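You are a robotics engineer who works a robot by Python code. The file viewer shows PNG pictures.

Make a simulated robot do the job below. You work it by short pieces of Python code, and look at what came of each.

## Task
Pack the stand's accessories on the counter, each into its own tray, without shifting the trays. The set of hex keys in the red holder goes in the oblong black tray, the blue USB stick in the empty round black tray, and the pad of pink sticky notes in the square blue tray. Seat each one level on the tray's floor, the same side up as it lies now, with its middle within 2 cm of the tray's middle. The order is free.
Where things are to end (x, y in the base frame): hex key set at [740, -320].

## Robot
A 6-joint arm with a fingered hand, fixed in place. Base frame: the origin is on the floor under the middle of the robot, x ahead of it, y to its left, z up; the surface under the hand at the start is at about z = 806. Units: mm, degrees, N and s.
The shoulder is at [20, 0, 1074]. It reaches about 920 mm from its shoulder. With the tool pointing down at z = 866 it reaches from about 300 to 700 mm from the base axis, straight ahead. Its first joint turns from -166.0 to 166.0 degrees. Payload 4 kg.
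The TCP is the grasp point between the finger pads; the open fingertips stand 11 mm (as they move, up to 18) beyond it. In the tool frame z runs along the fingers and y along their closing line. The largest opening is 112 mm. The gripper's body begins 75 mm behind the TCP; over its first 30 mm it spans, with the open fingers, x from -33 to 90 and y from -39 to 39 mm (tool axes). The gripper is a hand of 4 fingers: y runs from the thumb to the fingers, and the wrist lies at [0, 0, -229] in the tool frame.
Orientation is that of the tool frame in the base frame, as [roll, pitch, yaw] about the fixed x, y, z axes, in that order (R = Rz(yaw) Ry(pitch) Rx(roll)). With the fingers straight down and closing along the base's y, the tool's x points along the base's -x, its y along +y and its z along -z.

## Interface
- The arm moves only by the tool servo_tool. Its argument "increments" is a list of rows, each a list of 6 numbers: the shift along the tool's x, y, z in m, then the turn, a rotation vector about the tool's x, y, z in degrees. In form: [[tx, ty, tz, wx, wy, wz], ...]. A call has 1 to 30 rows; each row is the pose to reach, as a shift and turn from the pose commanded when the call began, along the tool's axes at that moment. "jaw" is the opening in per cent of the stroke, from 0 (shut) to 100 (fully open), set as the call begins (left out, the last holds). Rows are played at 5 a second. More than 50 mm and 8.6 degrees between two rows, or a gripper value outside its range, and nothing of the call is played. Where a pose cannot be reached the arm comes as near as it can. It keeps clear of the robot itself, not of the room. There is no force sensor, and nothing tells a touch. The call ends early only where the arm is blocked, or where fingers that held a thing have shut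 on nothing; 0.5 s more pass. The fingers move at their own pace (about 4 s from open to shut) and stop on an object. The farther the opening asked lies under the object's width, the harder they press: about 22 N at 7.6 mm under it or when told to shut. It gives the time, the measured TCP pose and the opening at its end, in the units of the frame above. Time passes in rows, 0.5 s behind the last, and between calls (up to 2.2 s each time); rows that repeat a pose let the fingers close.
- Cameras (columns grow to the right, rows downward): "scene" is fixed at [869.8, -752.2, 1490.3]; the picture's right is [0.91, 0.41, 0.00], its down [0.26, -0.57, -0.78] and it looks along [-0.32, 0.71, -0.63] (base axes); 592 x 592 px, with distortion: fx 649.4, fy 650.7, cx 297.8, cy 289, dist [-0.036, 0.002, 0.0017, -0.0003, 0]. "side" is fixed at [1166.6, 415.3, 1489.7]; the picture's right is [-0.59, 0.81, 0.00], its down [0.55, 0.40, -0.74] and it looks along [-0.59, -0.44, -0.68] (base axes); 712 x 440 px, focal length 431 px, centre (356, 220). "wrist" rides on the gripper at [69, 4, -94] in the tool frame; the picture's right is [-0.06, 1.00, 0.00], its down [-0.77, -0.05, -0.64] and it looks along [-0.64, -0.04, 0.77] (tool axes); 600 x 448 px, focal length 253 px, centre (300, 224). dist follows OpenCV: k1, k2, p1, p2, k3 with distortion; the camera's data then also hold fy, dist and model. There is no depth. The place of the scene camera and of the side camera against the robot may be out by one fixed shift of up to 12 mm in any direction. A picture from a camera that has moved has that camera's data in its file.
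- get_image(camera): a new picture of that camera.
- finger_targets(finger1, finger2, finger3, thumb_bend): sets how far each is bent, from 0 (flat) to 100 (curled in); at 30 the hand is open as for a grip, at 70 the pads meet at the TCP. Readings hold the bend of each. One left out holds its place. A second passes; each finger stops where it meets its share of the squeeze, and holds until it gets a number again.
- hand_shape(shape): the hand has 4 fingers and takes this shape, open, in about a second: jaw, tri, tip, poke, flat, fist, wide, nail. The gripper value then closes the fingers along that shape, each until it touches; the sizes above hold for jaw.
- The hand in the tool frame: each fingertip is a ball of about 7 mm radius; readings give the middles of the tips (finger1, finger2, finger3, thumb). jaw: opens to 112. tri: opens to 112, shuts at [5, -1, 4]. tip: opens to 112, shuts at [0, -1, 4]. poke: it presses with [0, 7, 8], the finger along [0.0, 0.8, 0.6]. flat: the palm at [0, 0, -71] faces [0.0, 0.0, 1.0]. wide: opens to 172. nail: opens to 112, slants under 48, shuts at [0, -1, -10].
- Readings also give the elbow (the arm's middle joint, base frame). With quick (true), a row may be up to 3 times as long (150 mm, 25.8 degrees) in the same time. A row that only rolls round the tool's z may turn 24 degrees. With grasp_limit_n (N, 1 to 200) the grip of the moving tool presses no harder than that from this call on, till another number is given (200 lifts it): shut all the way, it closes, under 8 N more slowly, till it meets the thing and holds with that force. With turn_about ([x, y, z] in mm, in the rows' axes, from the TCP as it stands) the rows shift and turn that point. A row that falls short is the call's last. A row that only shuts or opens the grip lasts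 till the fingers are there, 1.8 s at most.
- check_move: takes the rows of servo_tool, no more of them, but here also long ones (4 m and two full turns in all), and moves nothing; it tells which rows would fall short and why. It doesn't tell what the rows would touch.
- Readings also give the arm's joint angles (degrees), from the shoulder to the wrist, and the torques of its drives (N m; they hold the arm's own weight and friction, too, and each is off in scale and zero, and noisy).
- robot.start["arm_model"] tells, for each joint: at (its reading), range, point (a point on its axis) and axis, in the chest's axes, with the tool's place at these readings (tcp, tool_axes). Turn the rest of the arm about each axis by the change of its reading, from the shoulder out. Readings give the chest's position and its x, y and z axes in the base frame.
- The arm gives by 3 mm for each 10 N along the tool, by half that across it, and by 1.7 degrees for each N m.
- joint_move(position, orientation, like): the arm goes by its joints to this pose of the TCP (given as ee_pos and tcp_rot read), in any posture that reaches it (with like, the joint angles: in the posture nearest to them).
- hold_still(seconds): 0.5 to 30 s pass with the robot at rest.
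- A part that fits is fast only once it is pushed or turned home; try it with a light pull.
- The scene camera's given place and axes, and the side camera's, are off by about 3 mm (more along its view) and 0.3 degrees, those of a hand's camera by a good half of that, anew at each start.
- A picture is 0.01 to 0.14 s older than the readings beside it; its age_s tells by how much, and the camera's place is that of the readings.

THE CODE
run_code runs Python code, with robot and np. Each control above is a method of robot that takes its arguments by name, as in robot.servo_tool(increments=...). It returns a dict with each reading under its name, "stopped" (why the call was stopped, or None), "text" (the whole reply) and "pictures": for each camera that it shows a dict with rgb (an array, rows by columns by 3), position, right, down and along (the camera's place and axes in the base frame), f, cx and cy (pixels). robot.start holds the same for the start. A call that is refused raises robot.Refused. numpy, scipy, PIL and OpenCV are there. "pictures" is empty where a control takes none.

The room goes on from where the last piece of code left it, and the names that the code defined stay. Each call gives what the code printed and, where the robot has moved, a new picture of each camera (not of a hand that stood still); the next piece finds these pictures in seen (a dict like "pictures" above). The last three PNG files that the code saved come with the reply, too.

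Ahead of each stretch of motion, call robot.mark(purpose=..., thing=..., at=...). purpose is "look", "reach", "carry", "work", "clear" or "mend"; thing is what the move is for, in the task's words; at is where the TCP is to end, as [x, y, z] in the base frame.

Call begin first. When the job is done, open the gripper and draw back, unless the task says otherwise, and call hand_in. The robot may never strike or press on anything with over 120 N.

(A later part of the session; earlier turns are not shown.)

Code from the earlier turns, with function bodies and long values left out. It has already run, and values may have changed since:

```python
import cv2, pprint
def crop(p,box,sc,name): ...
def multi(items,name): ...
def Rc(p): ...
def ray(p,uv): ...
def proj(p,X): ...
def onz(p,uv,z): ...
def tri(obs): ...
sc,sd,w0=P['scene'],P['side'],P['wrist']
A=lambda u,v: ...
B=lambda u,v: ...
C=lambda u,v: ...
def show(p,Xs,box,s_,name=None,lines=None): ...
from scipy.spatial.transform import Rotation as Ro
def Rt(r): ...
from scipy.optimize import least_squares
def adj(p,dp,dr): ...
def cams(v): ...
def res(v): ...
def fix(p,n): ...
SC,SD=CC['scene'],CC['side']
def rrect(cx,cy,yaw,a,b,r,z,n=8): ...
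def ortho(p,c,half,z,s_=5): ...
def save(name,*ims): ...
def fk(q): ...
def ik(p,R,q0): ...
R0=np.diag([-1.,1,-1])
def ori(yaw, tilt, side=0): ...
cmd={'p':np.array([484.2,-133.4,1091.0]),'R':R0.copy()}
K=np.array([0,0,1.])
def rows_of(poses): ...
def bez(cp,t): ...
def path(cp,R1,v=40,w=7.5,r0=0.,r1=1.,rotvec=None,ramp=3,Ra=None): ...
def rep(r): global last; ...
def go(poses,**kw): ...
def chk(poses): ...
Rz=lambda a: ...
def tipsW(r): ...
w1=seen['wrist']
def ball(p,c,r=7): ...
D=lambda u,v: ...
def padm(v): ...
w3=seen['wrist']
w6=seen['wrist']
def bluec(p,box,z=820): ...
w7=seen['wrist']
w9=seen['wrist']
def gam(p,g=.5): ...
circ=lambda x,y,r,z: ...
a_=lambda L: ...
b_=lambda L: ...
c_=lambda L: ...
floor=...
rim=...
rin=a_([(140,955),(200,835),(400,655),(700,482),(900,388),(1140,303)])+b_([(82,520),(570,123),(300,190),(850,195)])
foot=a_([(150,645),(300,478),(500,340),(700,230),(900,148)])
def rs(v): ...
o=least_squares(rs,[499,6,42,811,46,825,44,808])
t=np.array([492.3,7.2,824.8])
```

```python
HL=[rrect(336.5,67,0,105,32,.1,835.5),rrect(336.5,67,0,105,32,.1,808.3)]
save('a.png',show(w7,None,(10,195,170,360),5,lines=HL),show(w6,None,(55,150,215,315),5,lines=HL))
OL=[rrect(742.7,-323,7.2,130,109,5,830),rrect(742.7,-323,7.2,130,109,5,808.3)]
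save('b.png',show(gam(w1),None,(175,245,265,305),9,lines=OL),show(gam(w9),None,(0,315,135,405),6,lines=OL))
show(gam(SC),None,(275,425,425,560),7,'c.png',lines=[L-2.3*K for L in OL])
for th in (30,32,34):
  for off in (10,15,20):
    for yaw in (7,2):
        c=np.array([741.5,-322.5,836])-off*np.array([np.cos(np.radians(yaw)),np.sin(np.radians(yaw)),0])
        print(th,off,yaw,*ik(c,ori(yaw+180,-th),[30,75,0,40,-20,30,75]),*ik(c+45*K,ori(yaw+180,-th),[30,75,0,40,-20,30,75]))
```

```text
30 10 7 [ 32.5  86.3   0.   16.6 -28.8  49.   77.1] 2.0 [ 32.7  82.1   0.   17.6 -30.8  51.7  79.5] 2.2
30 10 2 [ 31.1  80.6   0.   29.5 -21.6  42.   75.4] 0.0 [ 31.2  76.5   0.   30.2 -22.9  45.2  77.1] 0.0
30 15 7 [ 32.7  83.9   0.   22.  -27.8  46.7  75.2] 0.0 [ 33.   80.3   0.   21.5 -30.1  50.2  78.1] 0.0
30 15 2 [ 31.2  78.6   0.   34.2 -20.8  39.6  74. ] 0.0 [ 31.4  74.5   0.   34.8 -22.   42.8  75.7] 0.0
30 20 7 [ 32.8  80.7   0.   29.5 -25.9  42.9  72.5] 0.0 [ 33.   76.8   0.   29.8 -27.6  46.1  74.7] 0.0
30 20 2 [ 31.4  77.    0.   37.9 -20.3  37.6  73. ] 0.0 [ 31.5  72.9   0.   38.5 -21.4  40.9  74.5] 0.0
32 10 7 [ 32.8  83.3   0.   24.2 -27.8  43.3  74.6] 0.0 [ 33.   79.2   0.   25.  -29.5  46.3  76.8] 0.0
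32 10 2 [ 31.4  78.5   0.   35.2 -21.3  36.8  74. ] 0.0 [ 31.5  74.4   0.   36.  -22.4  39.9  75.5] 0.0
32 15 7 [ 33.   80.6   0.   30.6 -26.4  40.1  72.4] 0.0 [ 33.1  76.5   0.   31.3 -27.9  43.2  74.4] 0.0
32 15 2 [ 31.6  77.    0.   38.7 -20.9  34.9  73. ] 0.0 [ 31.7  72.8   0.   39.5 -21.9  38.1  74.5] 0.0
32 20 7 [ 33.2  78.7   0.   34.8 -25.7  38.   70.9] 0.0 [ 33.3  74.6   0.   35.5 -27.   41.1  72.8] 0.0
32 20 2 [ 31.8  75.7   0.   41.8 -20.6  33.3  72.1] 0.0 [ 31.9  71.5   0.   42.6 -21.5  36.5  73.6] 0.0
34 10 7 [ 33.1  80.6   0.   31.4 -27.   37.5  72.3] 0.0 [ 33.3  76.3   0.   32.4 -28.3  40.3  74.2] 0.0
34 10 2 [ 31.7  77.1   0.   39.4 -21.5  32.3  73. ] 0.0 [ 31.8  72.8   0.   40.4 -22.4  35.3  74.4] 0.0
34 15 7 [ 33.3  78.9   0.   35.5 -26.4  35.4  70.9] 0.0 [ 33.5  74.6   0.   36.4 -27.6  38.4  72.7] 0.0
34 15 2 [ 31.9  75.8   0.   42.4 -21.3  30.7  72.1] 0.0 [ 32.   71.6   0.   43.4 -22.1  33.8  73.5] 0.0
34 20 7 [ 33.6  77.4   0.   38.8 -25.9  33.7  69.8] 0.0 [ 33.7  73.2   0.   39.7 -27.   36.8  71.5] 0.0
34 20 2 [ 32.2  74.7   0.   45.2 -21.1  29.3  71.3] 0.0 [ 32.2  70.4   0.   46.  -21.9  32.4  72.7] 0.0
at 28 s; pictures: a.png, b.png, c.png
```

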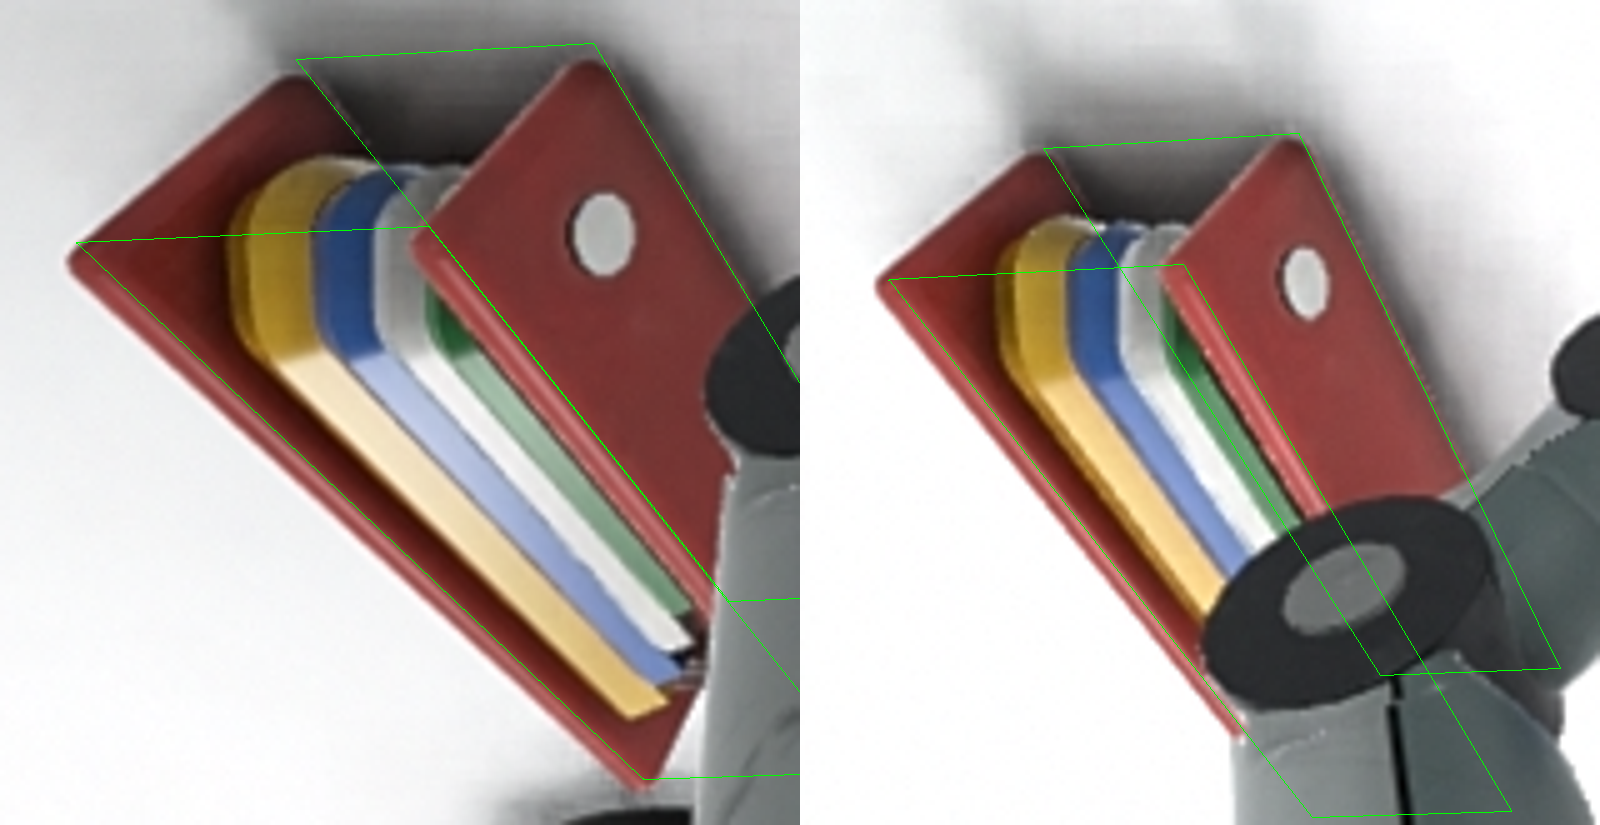

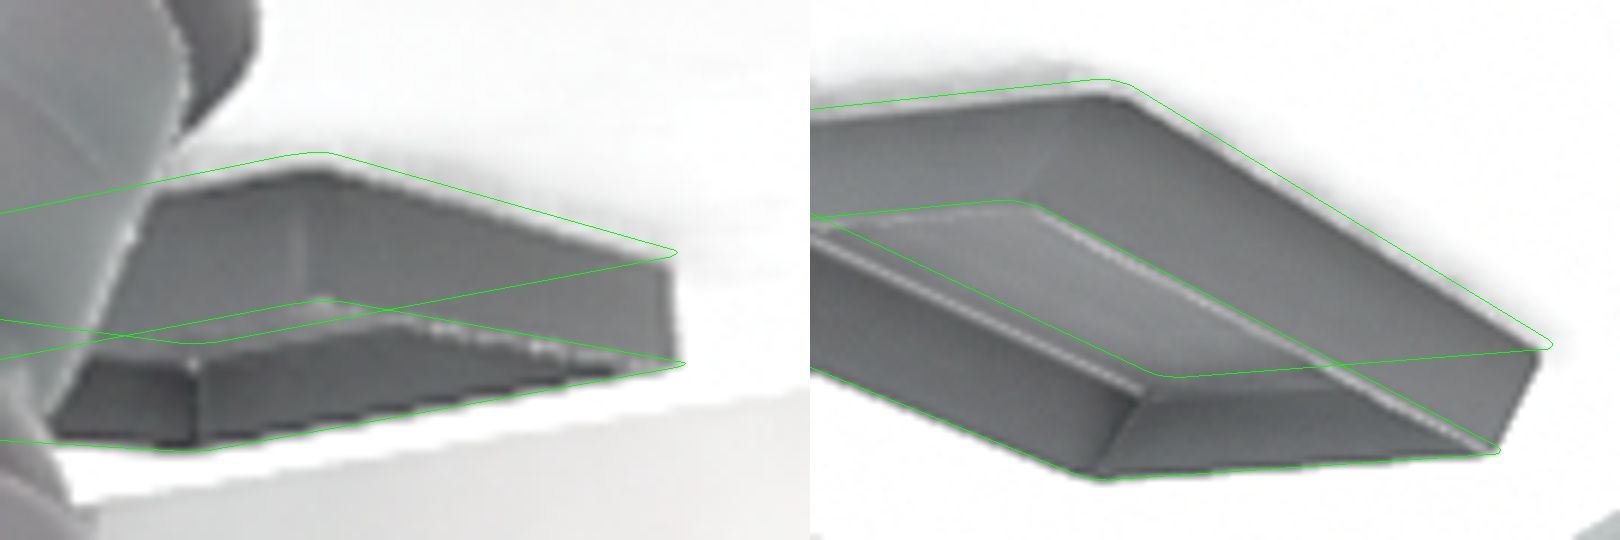

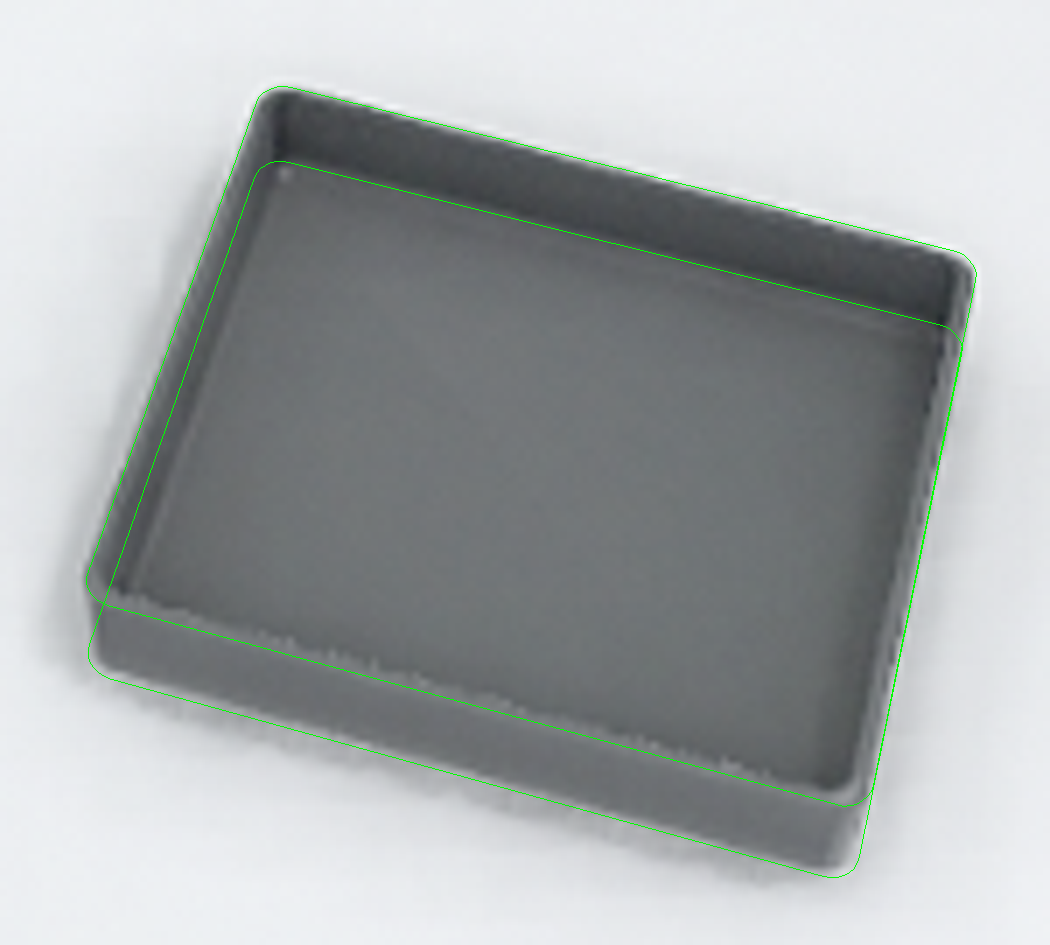

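```python
robot.mark(purpose='clear',thing='blue USB stick',at=(cmd['p']+30*K).tolist())
p0=cmd['p'].copy()
r=go([(p0,R0)]*3+path([p0,p0+30*K],R0,v=16,ramp=2),jaw=23)
assert r['grip_width']>22
Rh=ori(0,-32);gh=np.array([349.5,67.3,831.5])
robot.mark(purpose='reach',thing='set of hex keys in the red holder',at=gh.tolist())
ps=path([cmd['p'],cmd['p']+[-15,8,60],gh+100*K,gh+50*K,gh],Rh,v=28,r0=0,r1=.65);print(len(ps))
r=go(ps,jaw=43)
```

```text
t 30.5 stopped None pos [490.9   5.5 854.8] err [-1.4 -1.7  0. ] roterr [-0.1, -0.0, 0.0] grip 23.9 bend [61.0, 61.0, 60.0, 61.0]
 tips [[19.2, 19.8, 5.0], [0.6, 19.5, 5.8], [-19.2, 19.6, 5.0], [0.1, -20.9, 3.1]] 
 tipsW [[471.7, 25.3, 849.8], [490.3, 25.0, 849.0], [510.1, 25.1, 849.8], [490.8, -15.4, 851.7]] 
 q [-0.8, 43.4, 0.0, 108.0, 0.2, 28.6, -89.3] tau [-1.65, -21.57, -0.14, -2.17, -0.59, 0.02, 0.24]
12
t 33.3 stopped None pos [348.3  66.7 831.6] err [-1.2 -0.6  0.1] roterr [-0.08, 0.2, 0.15] grip 46.1 bend [53.0, 53.0, 53.0, 54.0]
 tips [[18.7, 30.2, 5.6], [0.5, 29.8, 5.5], [-18.5, 29.8, 5.0], [0.2, -32.1, 2.4]] 
 tipsW [[329.4, 96.9, 836.8], [344.9, 96.5, 827.2], [361.2, 96.5, 817.5], [346.9, 34.6, 829.7]] 
 q [-7.5, 49.8, 0.0, 110.9, -6.1, 51.1, -79.0] tau [-1.49, -21.94, 0.18, -0.56, -0.68, 0.4, 0.22]
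at 33 s; pictures: scene, wrist, side
```

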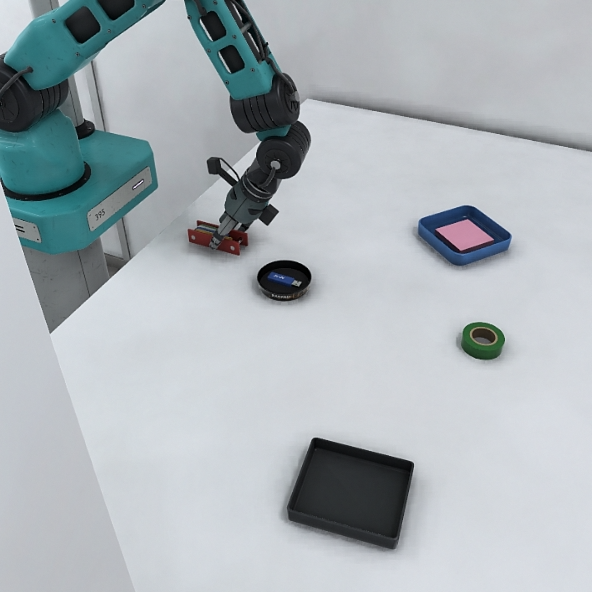

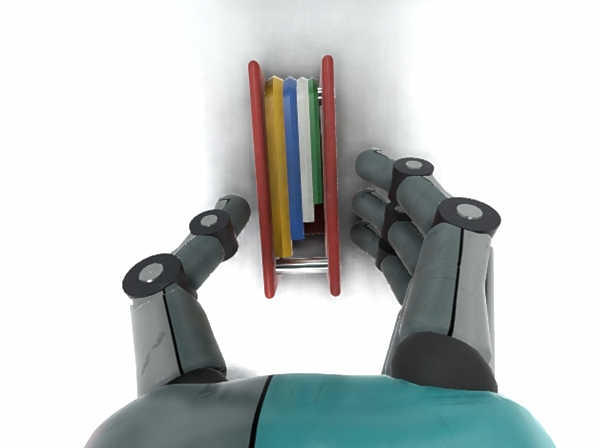

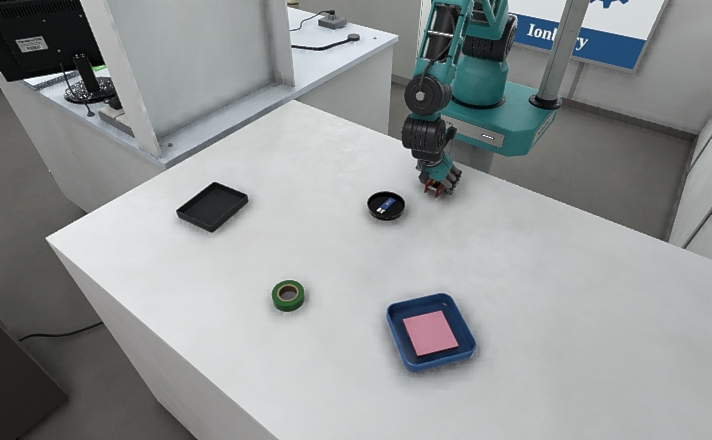

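```python
w10=seen['wrist'];r10=last
r=go([(gh,Rh)],jaw=20,grasp_limit_n=22)
r11=r;w11=robot.get_image(camera='wrist')['pictures']['wrist']
assert 26<r['grip_width']<34
Ro_=ori(-174,-32)
dest=np.array([742.3,-323,836])-12*np.array([np.cos(np.radians(6)),np.sin(np.radians(6)),0])
robot.mark(purpose='carry',thing='set of hex keys in the red holder',at=dest.tolist())
r=go(path([gh,gh+45*K],Rh,v=14,ramp=2))
w12=robot.get_image(camera='wrist')['pictures']['wrist']
save('a.png',*[show(w,None,(200,40,410,320),3) for w in (w10,w11,w12)])
```

```text
t 34.4 stopped None pos [348.   66.8 831.9] err [-1.5 -0.5  0.4] roterr [-0.0, 0.2, 0.2] grip 32.4 bend [61.0, 59.0, 59.0, 59.0]
 tips [[18.4, 19.1, 2.8], [0.2, 23.1, 4.3], [-19.1, 22.1, 4.0], [0.1, -21.7, 1.9]] 
 tipsW [[330.9, 85.8, 839.3], [345.5, 89.9, 828.4], [362.0, 88.9, 818.3], [347.0, 45.1, 830.3]] 
 q [-7.5, 49.8, 0.0, 110.9, -6.2, 51.2, -79.0] tau [-0.92, -20.83, 0.21, -0.89, -0.71, 0.22, 0.31]
t 35.9 stopped None pos [351.6  67.8 877.7] err [2.1 0.5 1.2] roterr [-0.0, 0.1, 0.1] grip 31.7 bend [61.0, 59.0, 59.0, 59.0]
 tips [[18.4, 19.1, 2.8], [0.2, 23.1, 4.3], [-19.1, 22.1, 4.0], [0.1, -21.7, 1.9]] 
 tipsW [[334.5, 86.9, 885.1], [349.1, 90.9, 874.2], [365.6, 89.9, 864.2], [350.5, 46.1, 876.1]] 
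 q [-7.3, 43.9, 0.0, 111.2, -6.8, 56.5, -78.2] tau [-2.06, -20.52, 0.12, -1.16, -0.81, 0.9, 0.26]
at 36 s; pictures: scene, wrist, side, a.png
```

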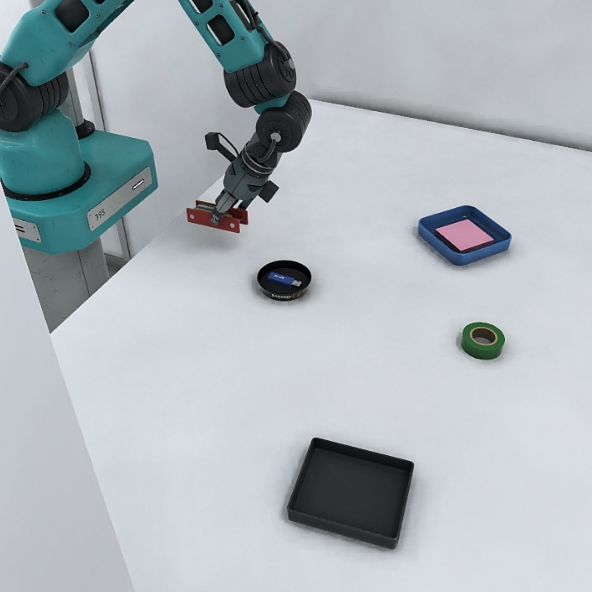

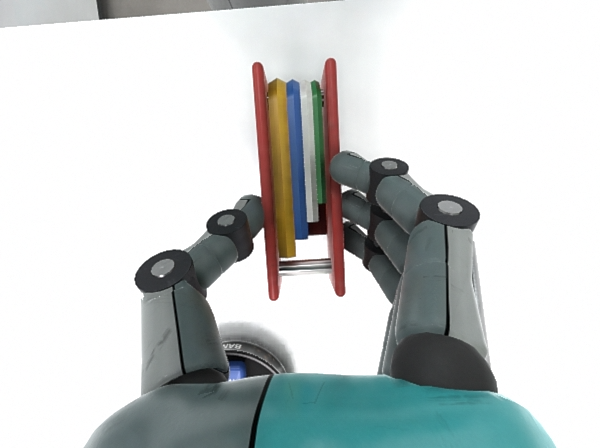

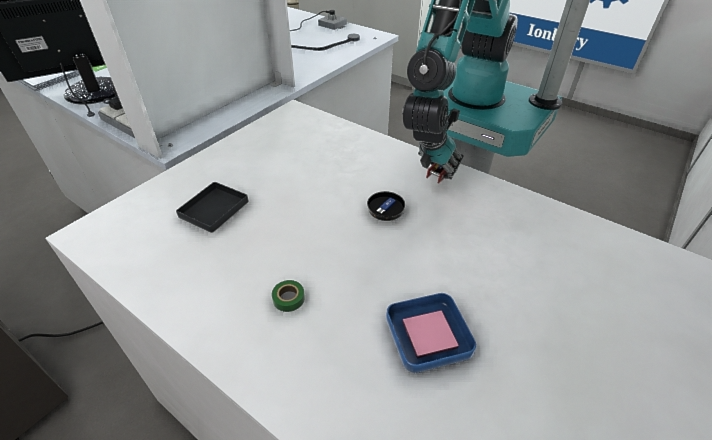

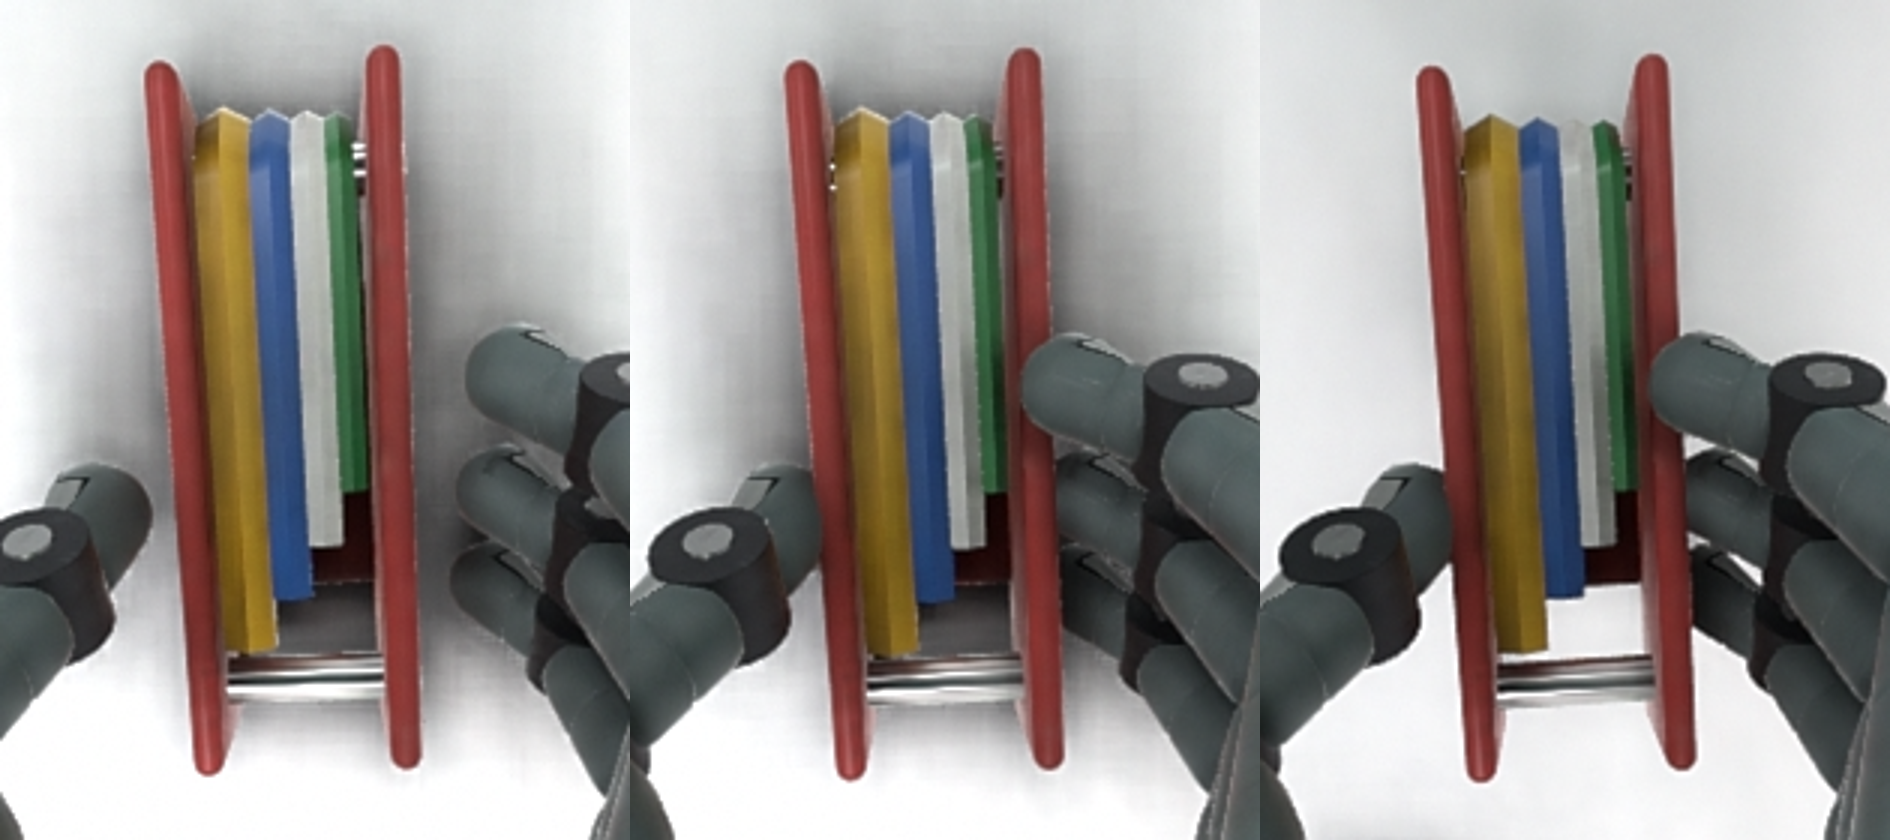

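```python
def plates(w):
    im=cv2.resize(w['rgb'],None,fx=4,fy=4,interpolation=cv2.INTER_CUBIC).astype(float)
    m=((im[...,0]>1.45*im[...,1])&(im[...,0]>1.45*im[...,2])&(abs(im[...,1]-im[...,2])<22)&(im[...,0]>60))
    out=[]
    for (x0,x1,y0,y1,top) in[(245,268,45,100,1),(320,345,45,100,1),(328,355,275,315,0),(258,285,275,315,0)]:
        ys,xs=np.nonzero(m[y0*4:y1*4,x0*4:x1*4]);e=ys.min() if top else ys.max();k=abs(ys-e)<12
        out.append([x0+(xs[k].mean()+.5)/4,y0+(e+.5)/4])
    return np.array(out)
def toolcam(w,r):
    R=Rt(r['tcp_rot']);q=dict(w);q['position']=R.T@(w['position']-np.array(r['ee_pos']))
    for k in('right','down','along'):q[k]=R.T@w[k]
    return q
M=np.array([onz(w11,u,836.3) for u in plates(w11)]);print(M,M.mean(0))
def hexfit(w):
    uv=plates(w);c=np.array([347,67.5,829.])
    o=least_squares(lambda v:np.r_[(proj(w11,(M-c)@Ro.from_rotvec(v[3:],degrees=True).as_matrix().T+c+v[:3])-uv).ravel()/.4,v[:3]/1.5,v[3:]/4],np.zeros(6));return np.round(o.x,1),np.round(o.fun[:8],1)
print(hexfit(w12),hexfit(seen['wrist']))
pre=dest+36*K
ps=path([cmd['p'],cmd['p']+[10,-40,45],np.array([470,-200,930.]),pre+[-70,20,50],pre],Ro_,v=34,w=7.8,rotvec=[0,0,-174],r0=0,r1=.93);print(len(ps))
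q=last['joint angles']
for p,R in ps:
    q,e=ik(p,R,q);print(p,q,e)
chk(ps)
```

```text
[[285.8  53.2 836.3]
 [286.4  84.1 836.3]
 [389.2  84.3 836.3]
 [389.9  53.5 836.3]] [337.8  68.8 836.3]
(array([-0.1,  0. , -0.3, -0.4, -1.7,  0.2]), array([ 0.1, -0. , -0.1, -0. , -0.1,  0.1,  0.1,  0. ])) (array([-0. ,  0. , -0.3, -0.4, -1.7,  0.2]), array([ 0.1, -0.1, -0.1, -0. , -0.1,  0.1,  0.1,  0. ]))
28
[351.3  61.4 881.8] [ -6.4  43.2   0.  111.3  -6.8  57.1 -78.3] 0.0
[356.5  47.9 889.5] [ -3.8  42.5   0.  110.6  -7.5  58.4 -77.3] 0.0
[364.7  30.  896.4] [  0.3  42.2   0.  109.4  -9.5  59.8 -74.1] 0.0
[375.3   9.5 902.1] [  5.2  42.3   0.  107.6 -12.7  61.  -68.9] 0.0
[385.8  -9.2 906.1] [  9.7  42.7   0.  105.6 -16.5  61.9 -62.9] 0.0
[396.5 -27.  909.2] [ 14.   43.3   0.  103.5 -20.6  62.4 -56.3] 0.0
[407.3 -44.  911.7] [ 17.9  44.1   0.  101.3 -24.9  62.5 -49.2] 0.0
[418.4 -60.4 913.7] [ 21.5  45.    0.   99.1 -29.2  62.2 -41.8] 0.0
[429.7 -76.4 915.2] [ 24.8  46.    0.   96.9 -33.3  61.5 -34.2] 0.0
[441.2 -92.  916.5] [ 27.8  47.    0.   94.7 -37.1  60.4 -26.8] 0.0
[ 453.1 -107.2  917.5] [ 30.4  47.9   0.   92.7 -40.3  58.9 -19.5] 0.0
[ 465.2 -122.1  918.2] [ 32.7  48.8   0.   90.8 -42.8  57.  -12.5] 0.0
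[ 477.6 -136.8  918.7] [ 34.6  49.6   0.   89.  -44.6  54.7  -5.9] 0.0
[ 490.4 -151.3  918.9] [ 36.2  50.2   0.   87.5 -45.7  52.2   0.3] 0.0
[ 503.6 -165.5  918.9] [ 37.5  50.8   0.   86.2 -46.   49.4   6.2] 0.0
[ 517.3 -179.6  918.6] [ 38.4  51.3   0.   85.1 -45.8  46.5  11.9] 0.0
[ 531.4 -193.5  918.1] [ 39.1  51.7   0.   84.1 -44.9  43.4  17.5] 0.0
[ 546.1 -207.3  917.3] [ 39.4  52.1   0.   83.  -43.5  40.2  23. ] 0.0
[ 561.5 -221.1  916.1] [ 39.4  52.5   0.   82.  -41.6  37.1  28.6] 0.0
[ 577.8 -234.8  914.6] [ 39.1  53.    0.   80.6 -39.3  34.2  34.3] 0.0
[ 595.2 -248.6  912.6] [ 38.4  53.8   0.   78.9 -36.6  31.5  40.2] 0.0
[ 614.1 -262.6  909.9] [ 37.5  54.9   0.   76.5 -33.5  29.3  46.5] 0.0
[ 635.3 -277.1  906.1] [ 36.2  56.6   0.   72.9 -30.   27.9  53.1] 0.0
[ 660.9 -292.8  900.4] [ 34.7  59.5   0.   67.  -26.2  27.9  60.3] 0.0
[ 688.9 -307.8  892.1] [ 33.3  64.1   0.   57.8 -23.6  30.5  66.5] 0.0
[ 710.  -317.1  883.7] [ 32.8  69.4   0.   47.1 -24.   35.1  70. ] 0.0
[ 723.7 -322.2  876.4] [ 32.7  74.5   0.   36.8 -25.6  39.8  72.8] 0.0
[ 730.4 -324.3  872. ] [ 32.7  78.    0.   29.6 -27.   43.2  75. ] 0.0
every row is in reach
fingertips at the last pose, as now bent (base frame): [[750.0, -343.0, 880.0], [735.0, -347.0, 869.0], [719.0, -348.0, 859.0], [729.0, -303.0, 870.0]]
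at 36 s; pictures: scene, wrist, side
```

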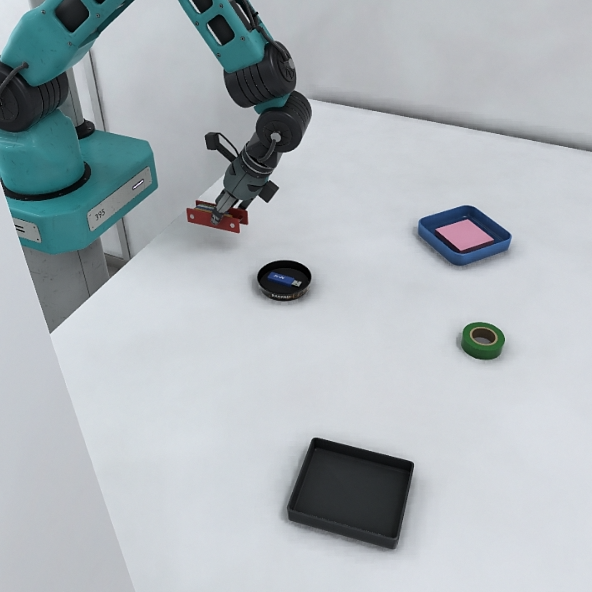

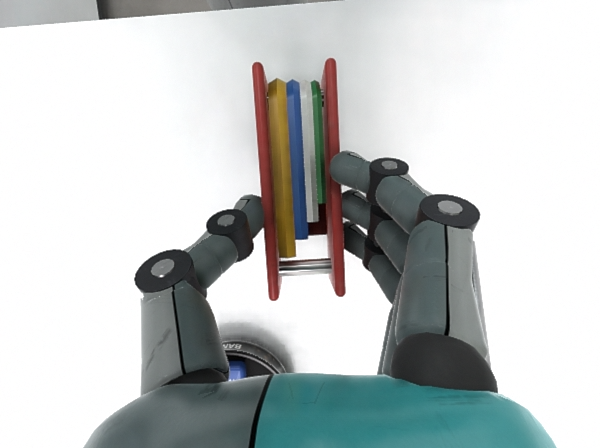

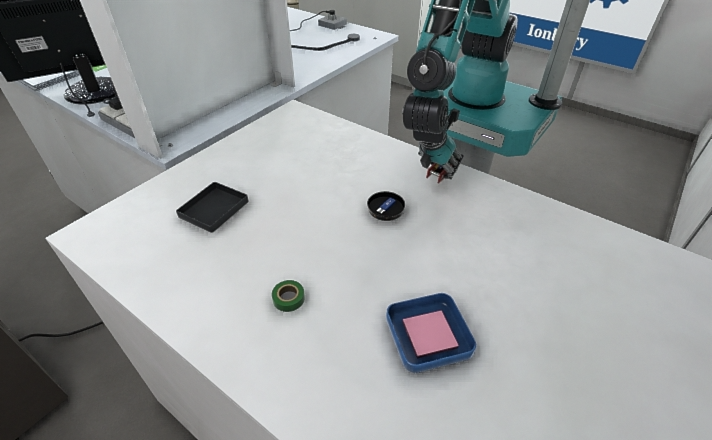

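```python
e=[onz(SD,u,806) for u in[(47,238),(295,100)]];print(e)
assert max(x[1] for x in e)<-440
Ro_=ori(-173,-33.7)
dest=np.array([742.7,-323,836.5])-Rz(-173)@np.array([-10.5,1.3,0]);print(dest)
robot.mark(purpose='carry',thing='set of hex keys in the red holder',at=dest.tolist())
pre=dest+34*K
ps=path([cmd['p'],cmd['p']+[10,-30,45],np.array([490,-160,930.]),pre+[-60,30,50],pre],Ro_,v=34,w=7.8,r0=0,r1=.95)
q=last['joint angles']
for p,R in ps:
    q,e=ik(p,R,q);assert e<.5
print(len(ps),q,min((p-229*R[:,2])[1] for p,R in ps))
r=go(ps)
```

```text
[array([1029.3, -548.5,  806. ]), array([ 216.2, -543.5,  806. ])]
[ 732.1 -323.   836.5]
27 [ 33.1  77.5   0.   31.6 -27.9  40.3  73.9] -338.47396057752655
t 41.8 stopped None pos [ 735.  -322.   870.7] err [2.9 1.  0.2] roterr [0.13, 0.32, 0.31] grip 31.2 bend [61.0, 59.0, 59.0, 59.0]
 tips [[19.0, 18.9, 3.6], [0.2, 23.1, 4.3], [-19.1, 22.1, 4.0], [0.1, -21.7, 1.9]] 
 tipsW [[755.1, -338.5, 878.1], [740.5, -344.6, 867.2], [724.2, -345.6, 856.8], [733.4, -300.3, 869.2]] 
 q [33.1, 79.4, 0.0, 27.2, -29.4, 42.9, 75.6] tau [-1.79, -31.55, 0.61, -5.28, -0.8, -1.18, 0.25]
at 42 s; pictures: scene, wrist, side
```

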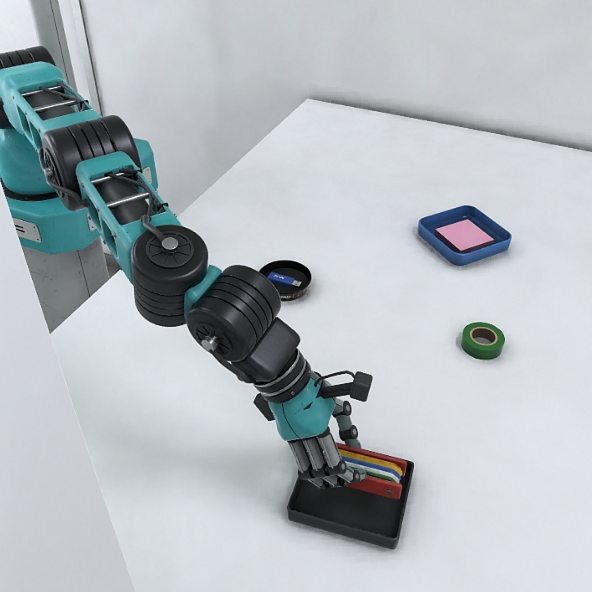

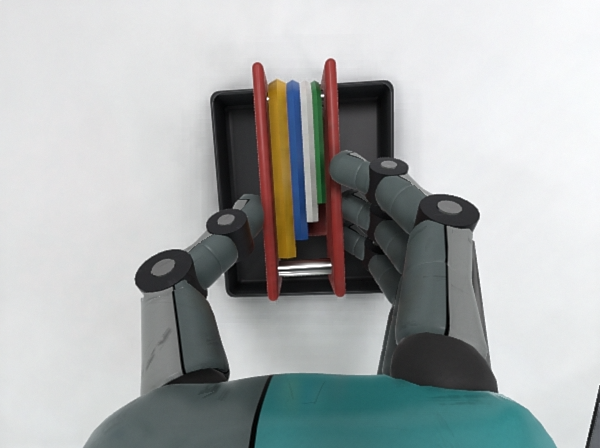

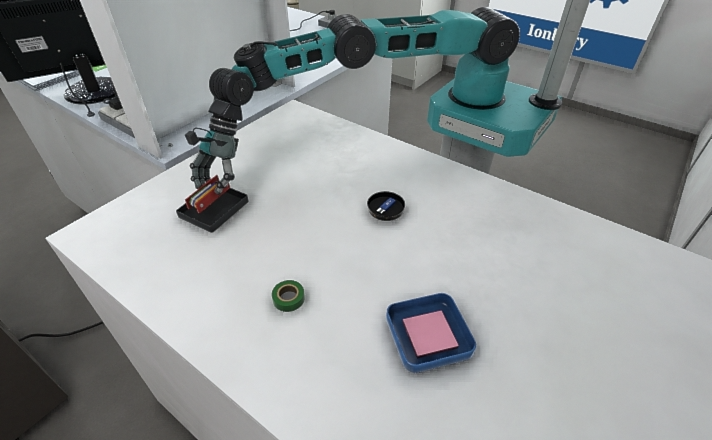

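```python
w13=seen['wrist'];r13=last
v,e=hexfit(w13);print(v,e)
def hexworld(w,v):
    c=np.array([347,67.5,829.]);X=(M-c)@Ro.from_rotvec(v[3:],degrees=True).as_matrix().T+c+v[:3]
    return (X-w11['position'])@Rc(w11).T@Rc(w)+w['position']
X=hexworld(w13,v);print(X,X.mean(0))
camT=toolcam(w11,r11)['position'];print(camT,w13['position'],cmd['p']+cmd['R']@camT)
OL=[rrect(742.7,-323,7.2,130,109,5,830.5),rrect(742.7,-323,7.2,122,101,3,812),np.c_[X[[0,1,2,3,0],:2],np.full(5,830.5)]]
show(gam(w13,.6),None,(190,45,420,315),5,'a.png',lines=OL)
```

```text
[-0.  -0.1 -0.2 -0.5 -1.9  0.1] [-0.1 -0.   0.1  0.   0.1  0.1 -0.  -0.1]
[[ 794.6 -300.7  874.2]
 [ 797.9 -331.3  873.8]
 [ 696.  -344.4  875.2]
 [ 691.4 -313.9  875.5]] [ 745.  -322.6  874.7]
[ 69.    5.3 -94.1] [ 741.1 -326.9  987.1] [ 738.  -327.6  987.1]
at 42 s; pictures: a.png
```

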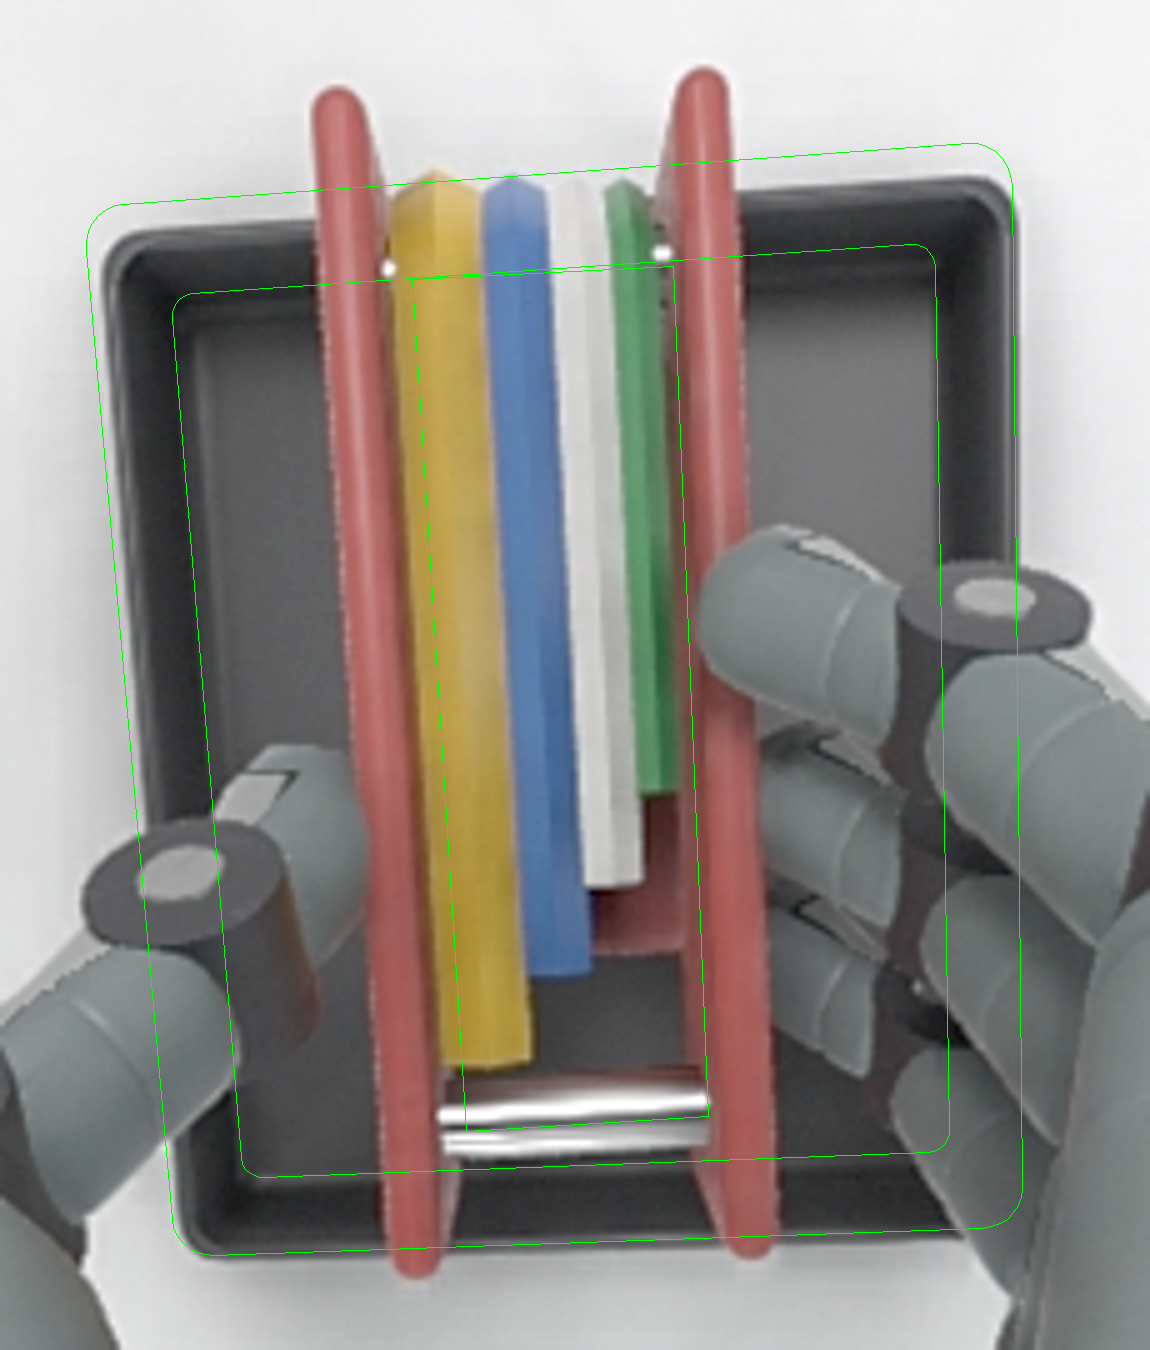

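```python
t=cmd['p']+np.array([-3.2,-1.0,-35.0]);Rq=ori(-173,-34.2)
robot.mark(purpose='carry',thing='set of hex keys in the red holder',at=t.tolist())
r=go(path([cmd['p'],t+24*K,t],Rq,v=9,ramp=2,r1=.6))
w14=robot.get_image(camera='wrist')['pictures']['wrist']
v,e=hexfit(w14);X=hexworld(w14,v);print(v,X,X.mean(0))
show(gam(w14,.6),None,(170,35,440,345),4,'a.png')
```

```text
t 43.4 stopped None pos [ 729.6 -324.5  834.8] err [ 0.7 -0.5 -0.7] roterr [-0.18, 0.08, -0.21] grip 31.2 bend [61.0, 59.0, 59.0, 59.0]
 tips [[18.3, 19.3, 2.4], [0.2, 23.1, 4.3], [-19.1, 22.1, 4.0], [0.1, -21.7, 1.9]] 
 tipsW [[748.3, -341.7, 843.1], [734.9, -347.1, 831.4], [718.7, -348.1, 820.8], [728.2, -302.8, 833.2]] 
 q [33.1, 79.3, 0.0, 34.6, -26.1, 35.6, 71.1] tau [-1.36, -30.29, 0.09, -4.38, -0.91, -0.87, 0.3]
[-0.1 -0.1  1.1 -0.2 -1.8  0.1] [[ 789.2 -301.1  842.3]
 [ 792.2 -331.8  842.2]
 [ 690.1 -343.8  842.2]
 [ 685.8 -313.3  842.2]] [ 739.3 -322.5  842.2]
at 43 s; pictures: scene, wrist, side, a.png
```

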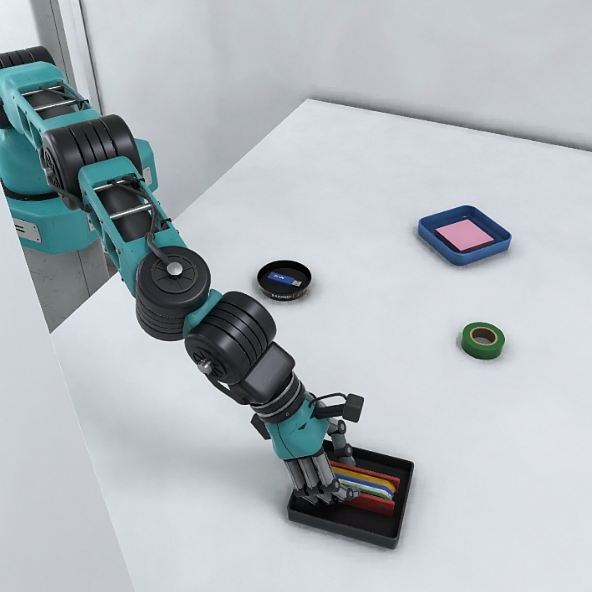

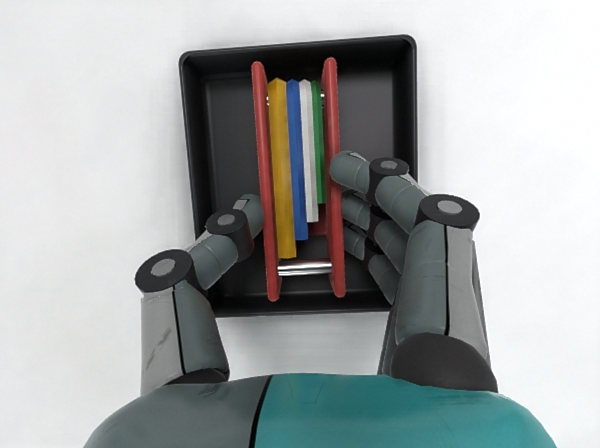

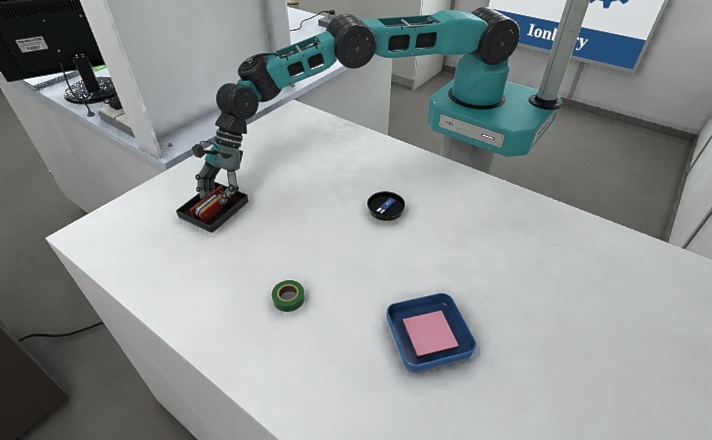

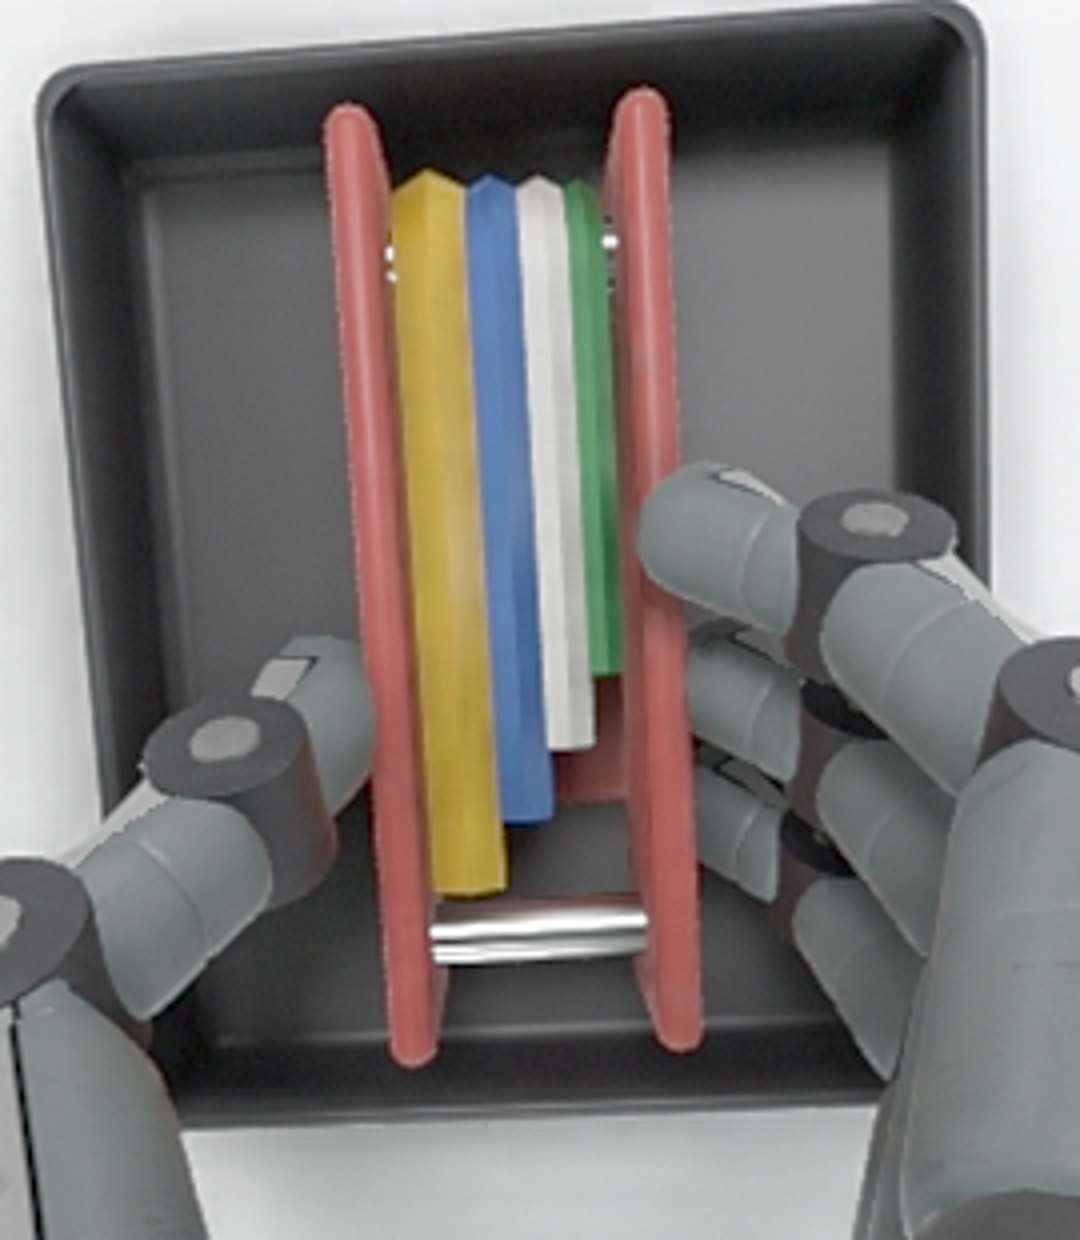

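```python
w14=seen['wrist'];print(hexfit(w14),w14['position'])
HL=[rrect(741,-322.5,6.7,105,33,.1,837.4),rrect(741,-322.5,6.7,105,33,.1,810)]
save('a.png',show(fix(seen['scene'],'scene'),None,(300,440,420,550),7,lines=HL),show(fix(seen['side'],'side'),None,(180,180,240,235),14,lines=HL))
save('b.png',*[show(w,None,(230,45,380,310),4) for w in (w12,w13,w14)])
```

```text
(array([-0. , -0.1,  1.1, -0.2, -1.8,  0.1]), array([-1. ,  0.3,  1. ,  0.3,  0.8, -0.1, -0.7, -0.5])) [ 734.  -326.4  953.3]
at 43 s; pictures: a.png, b.png
```

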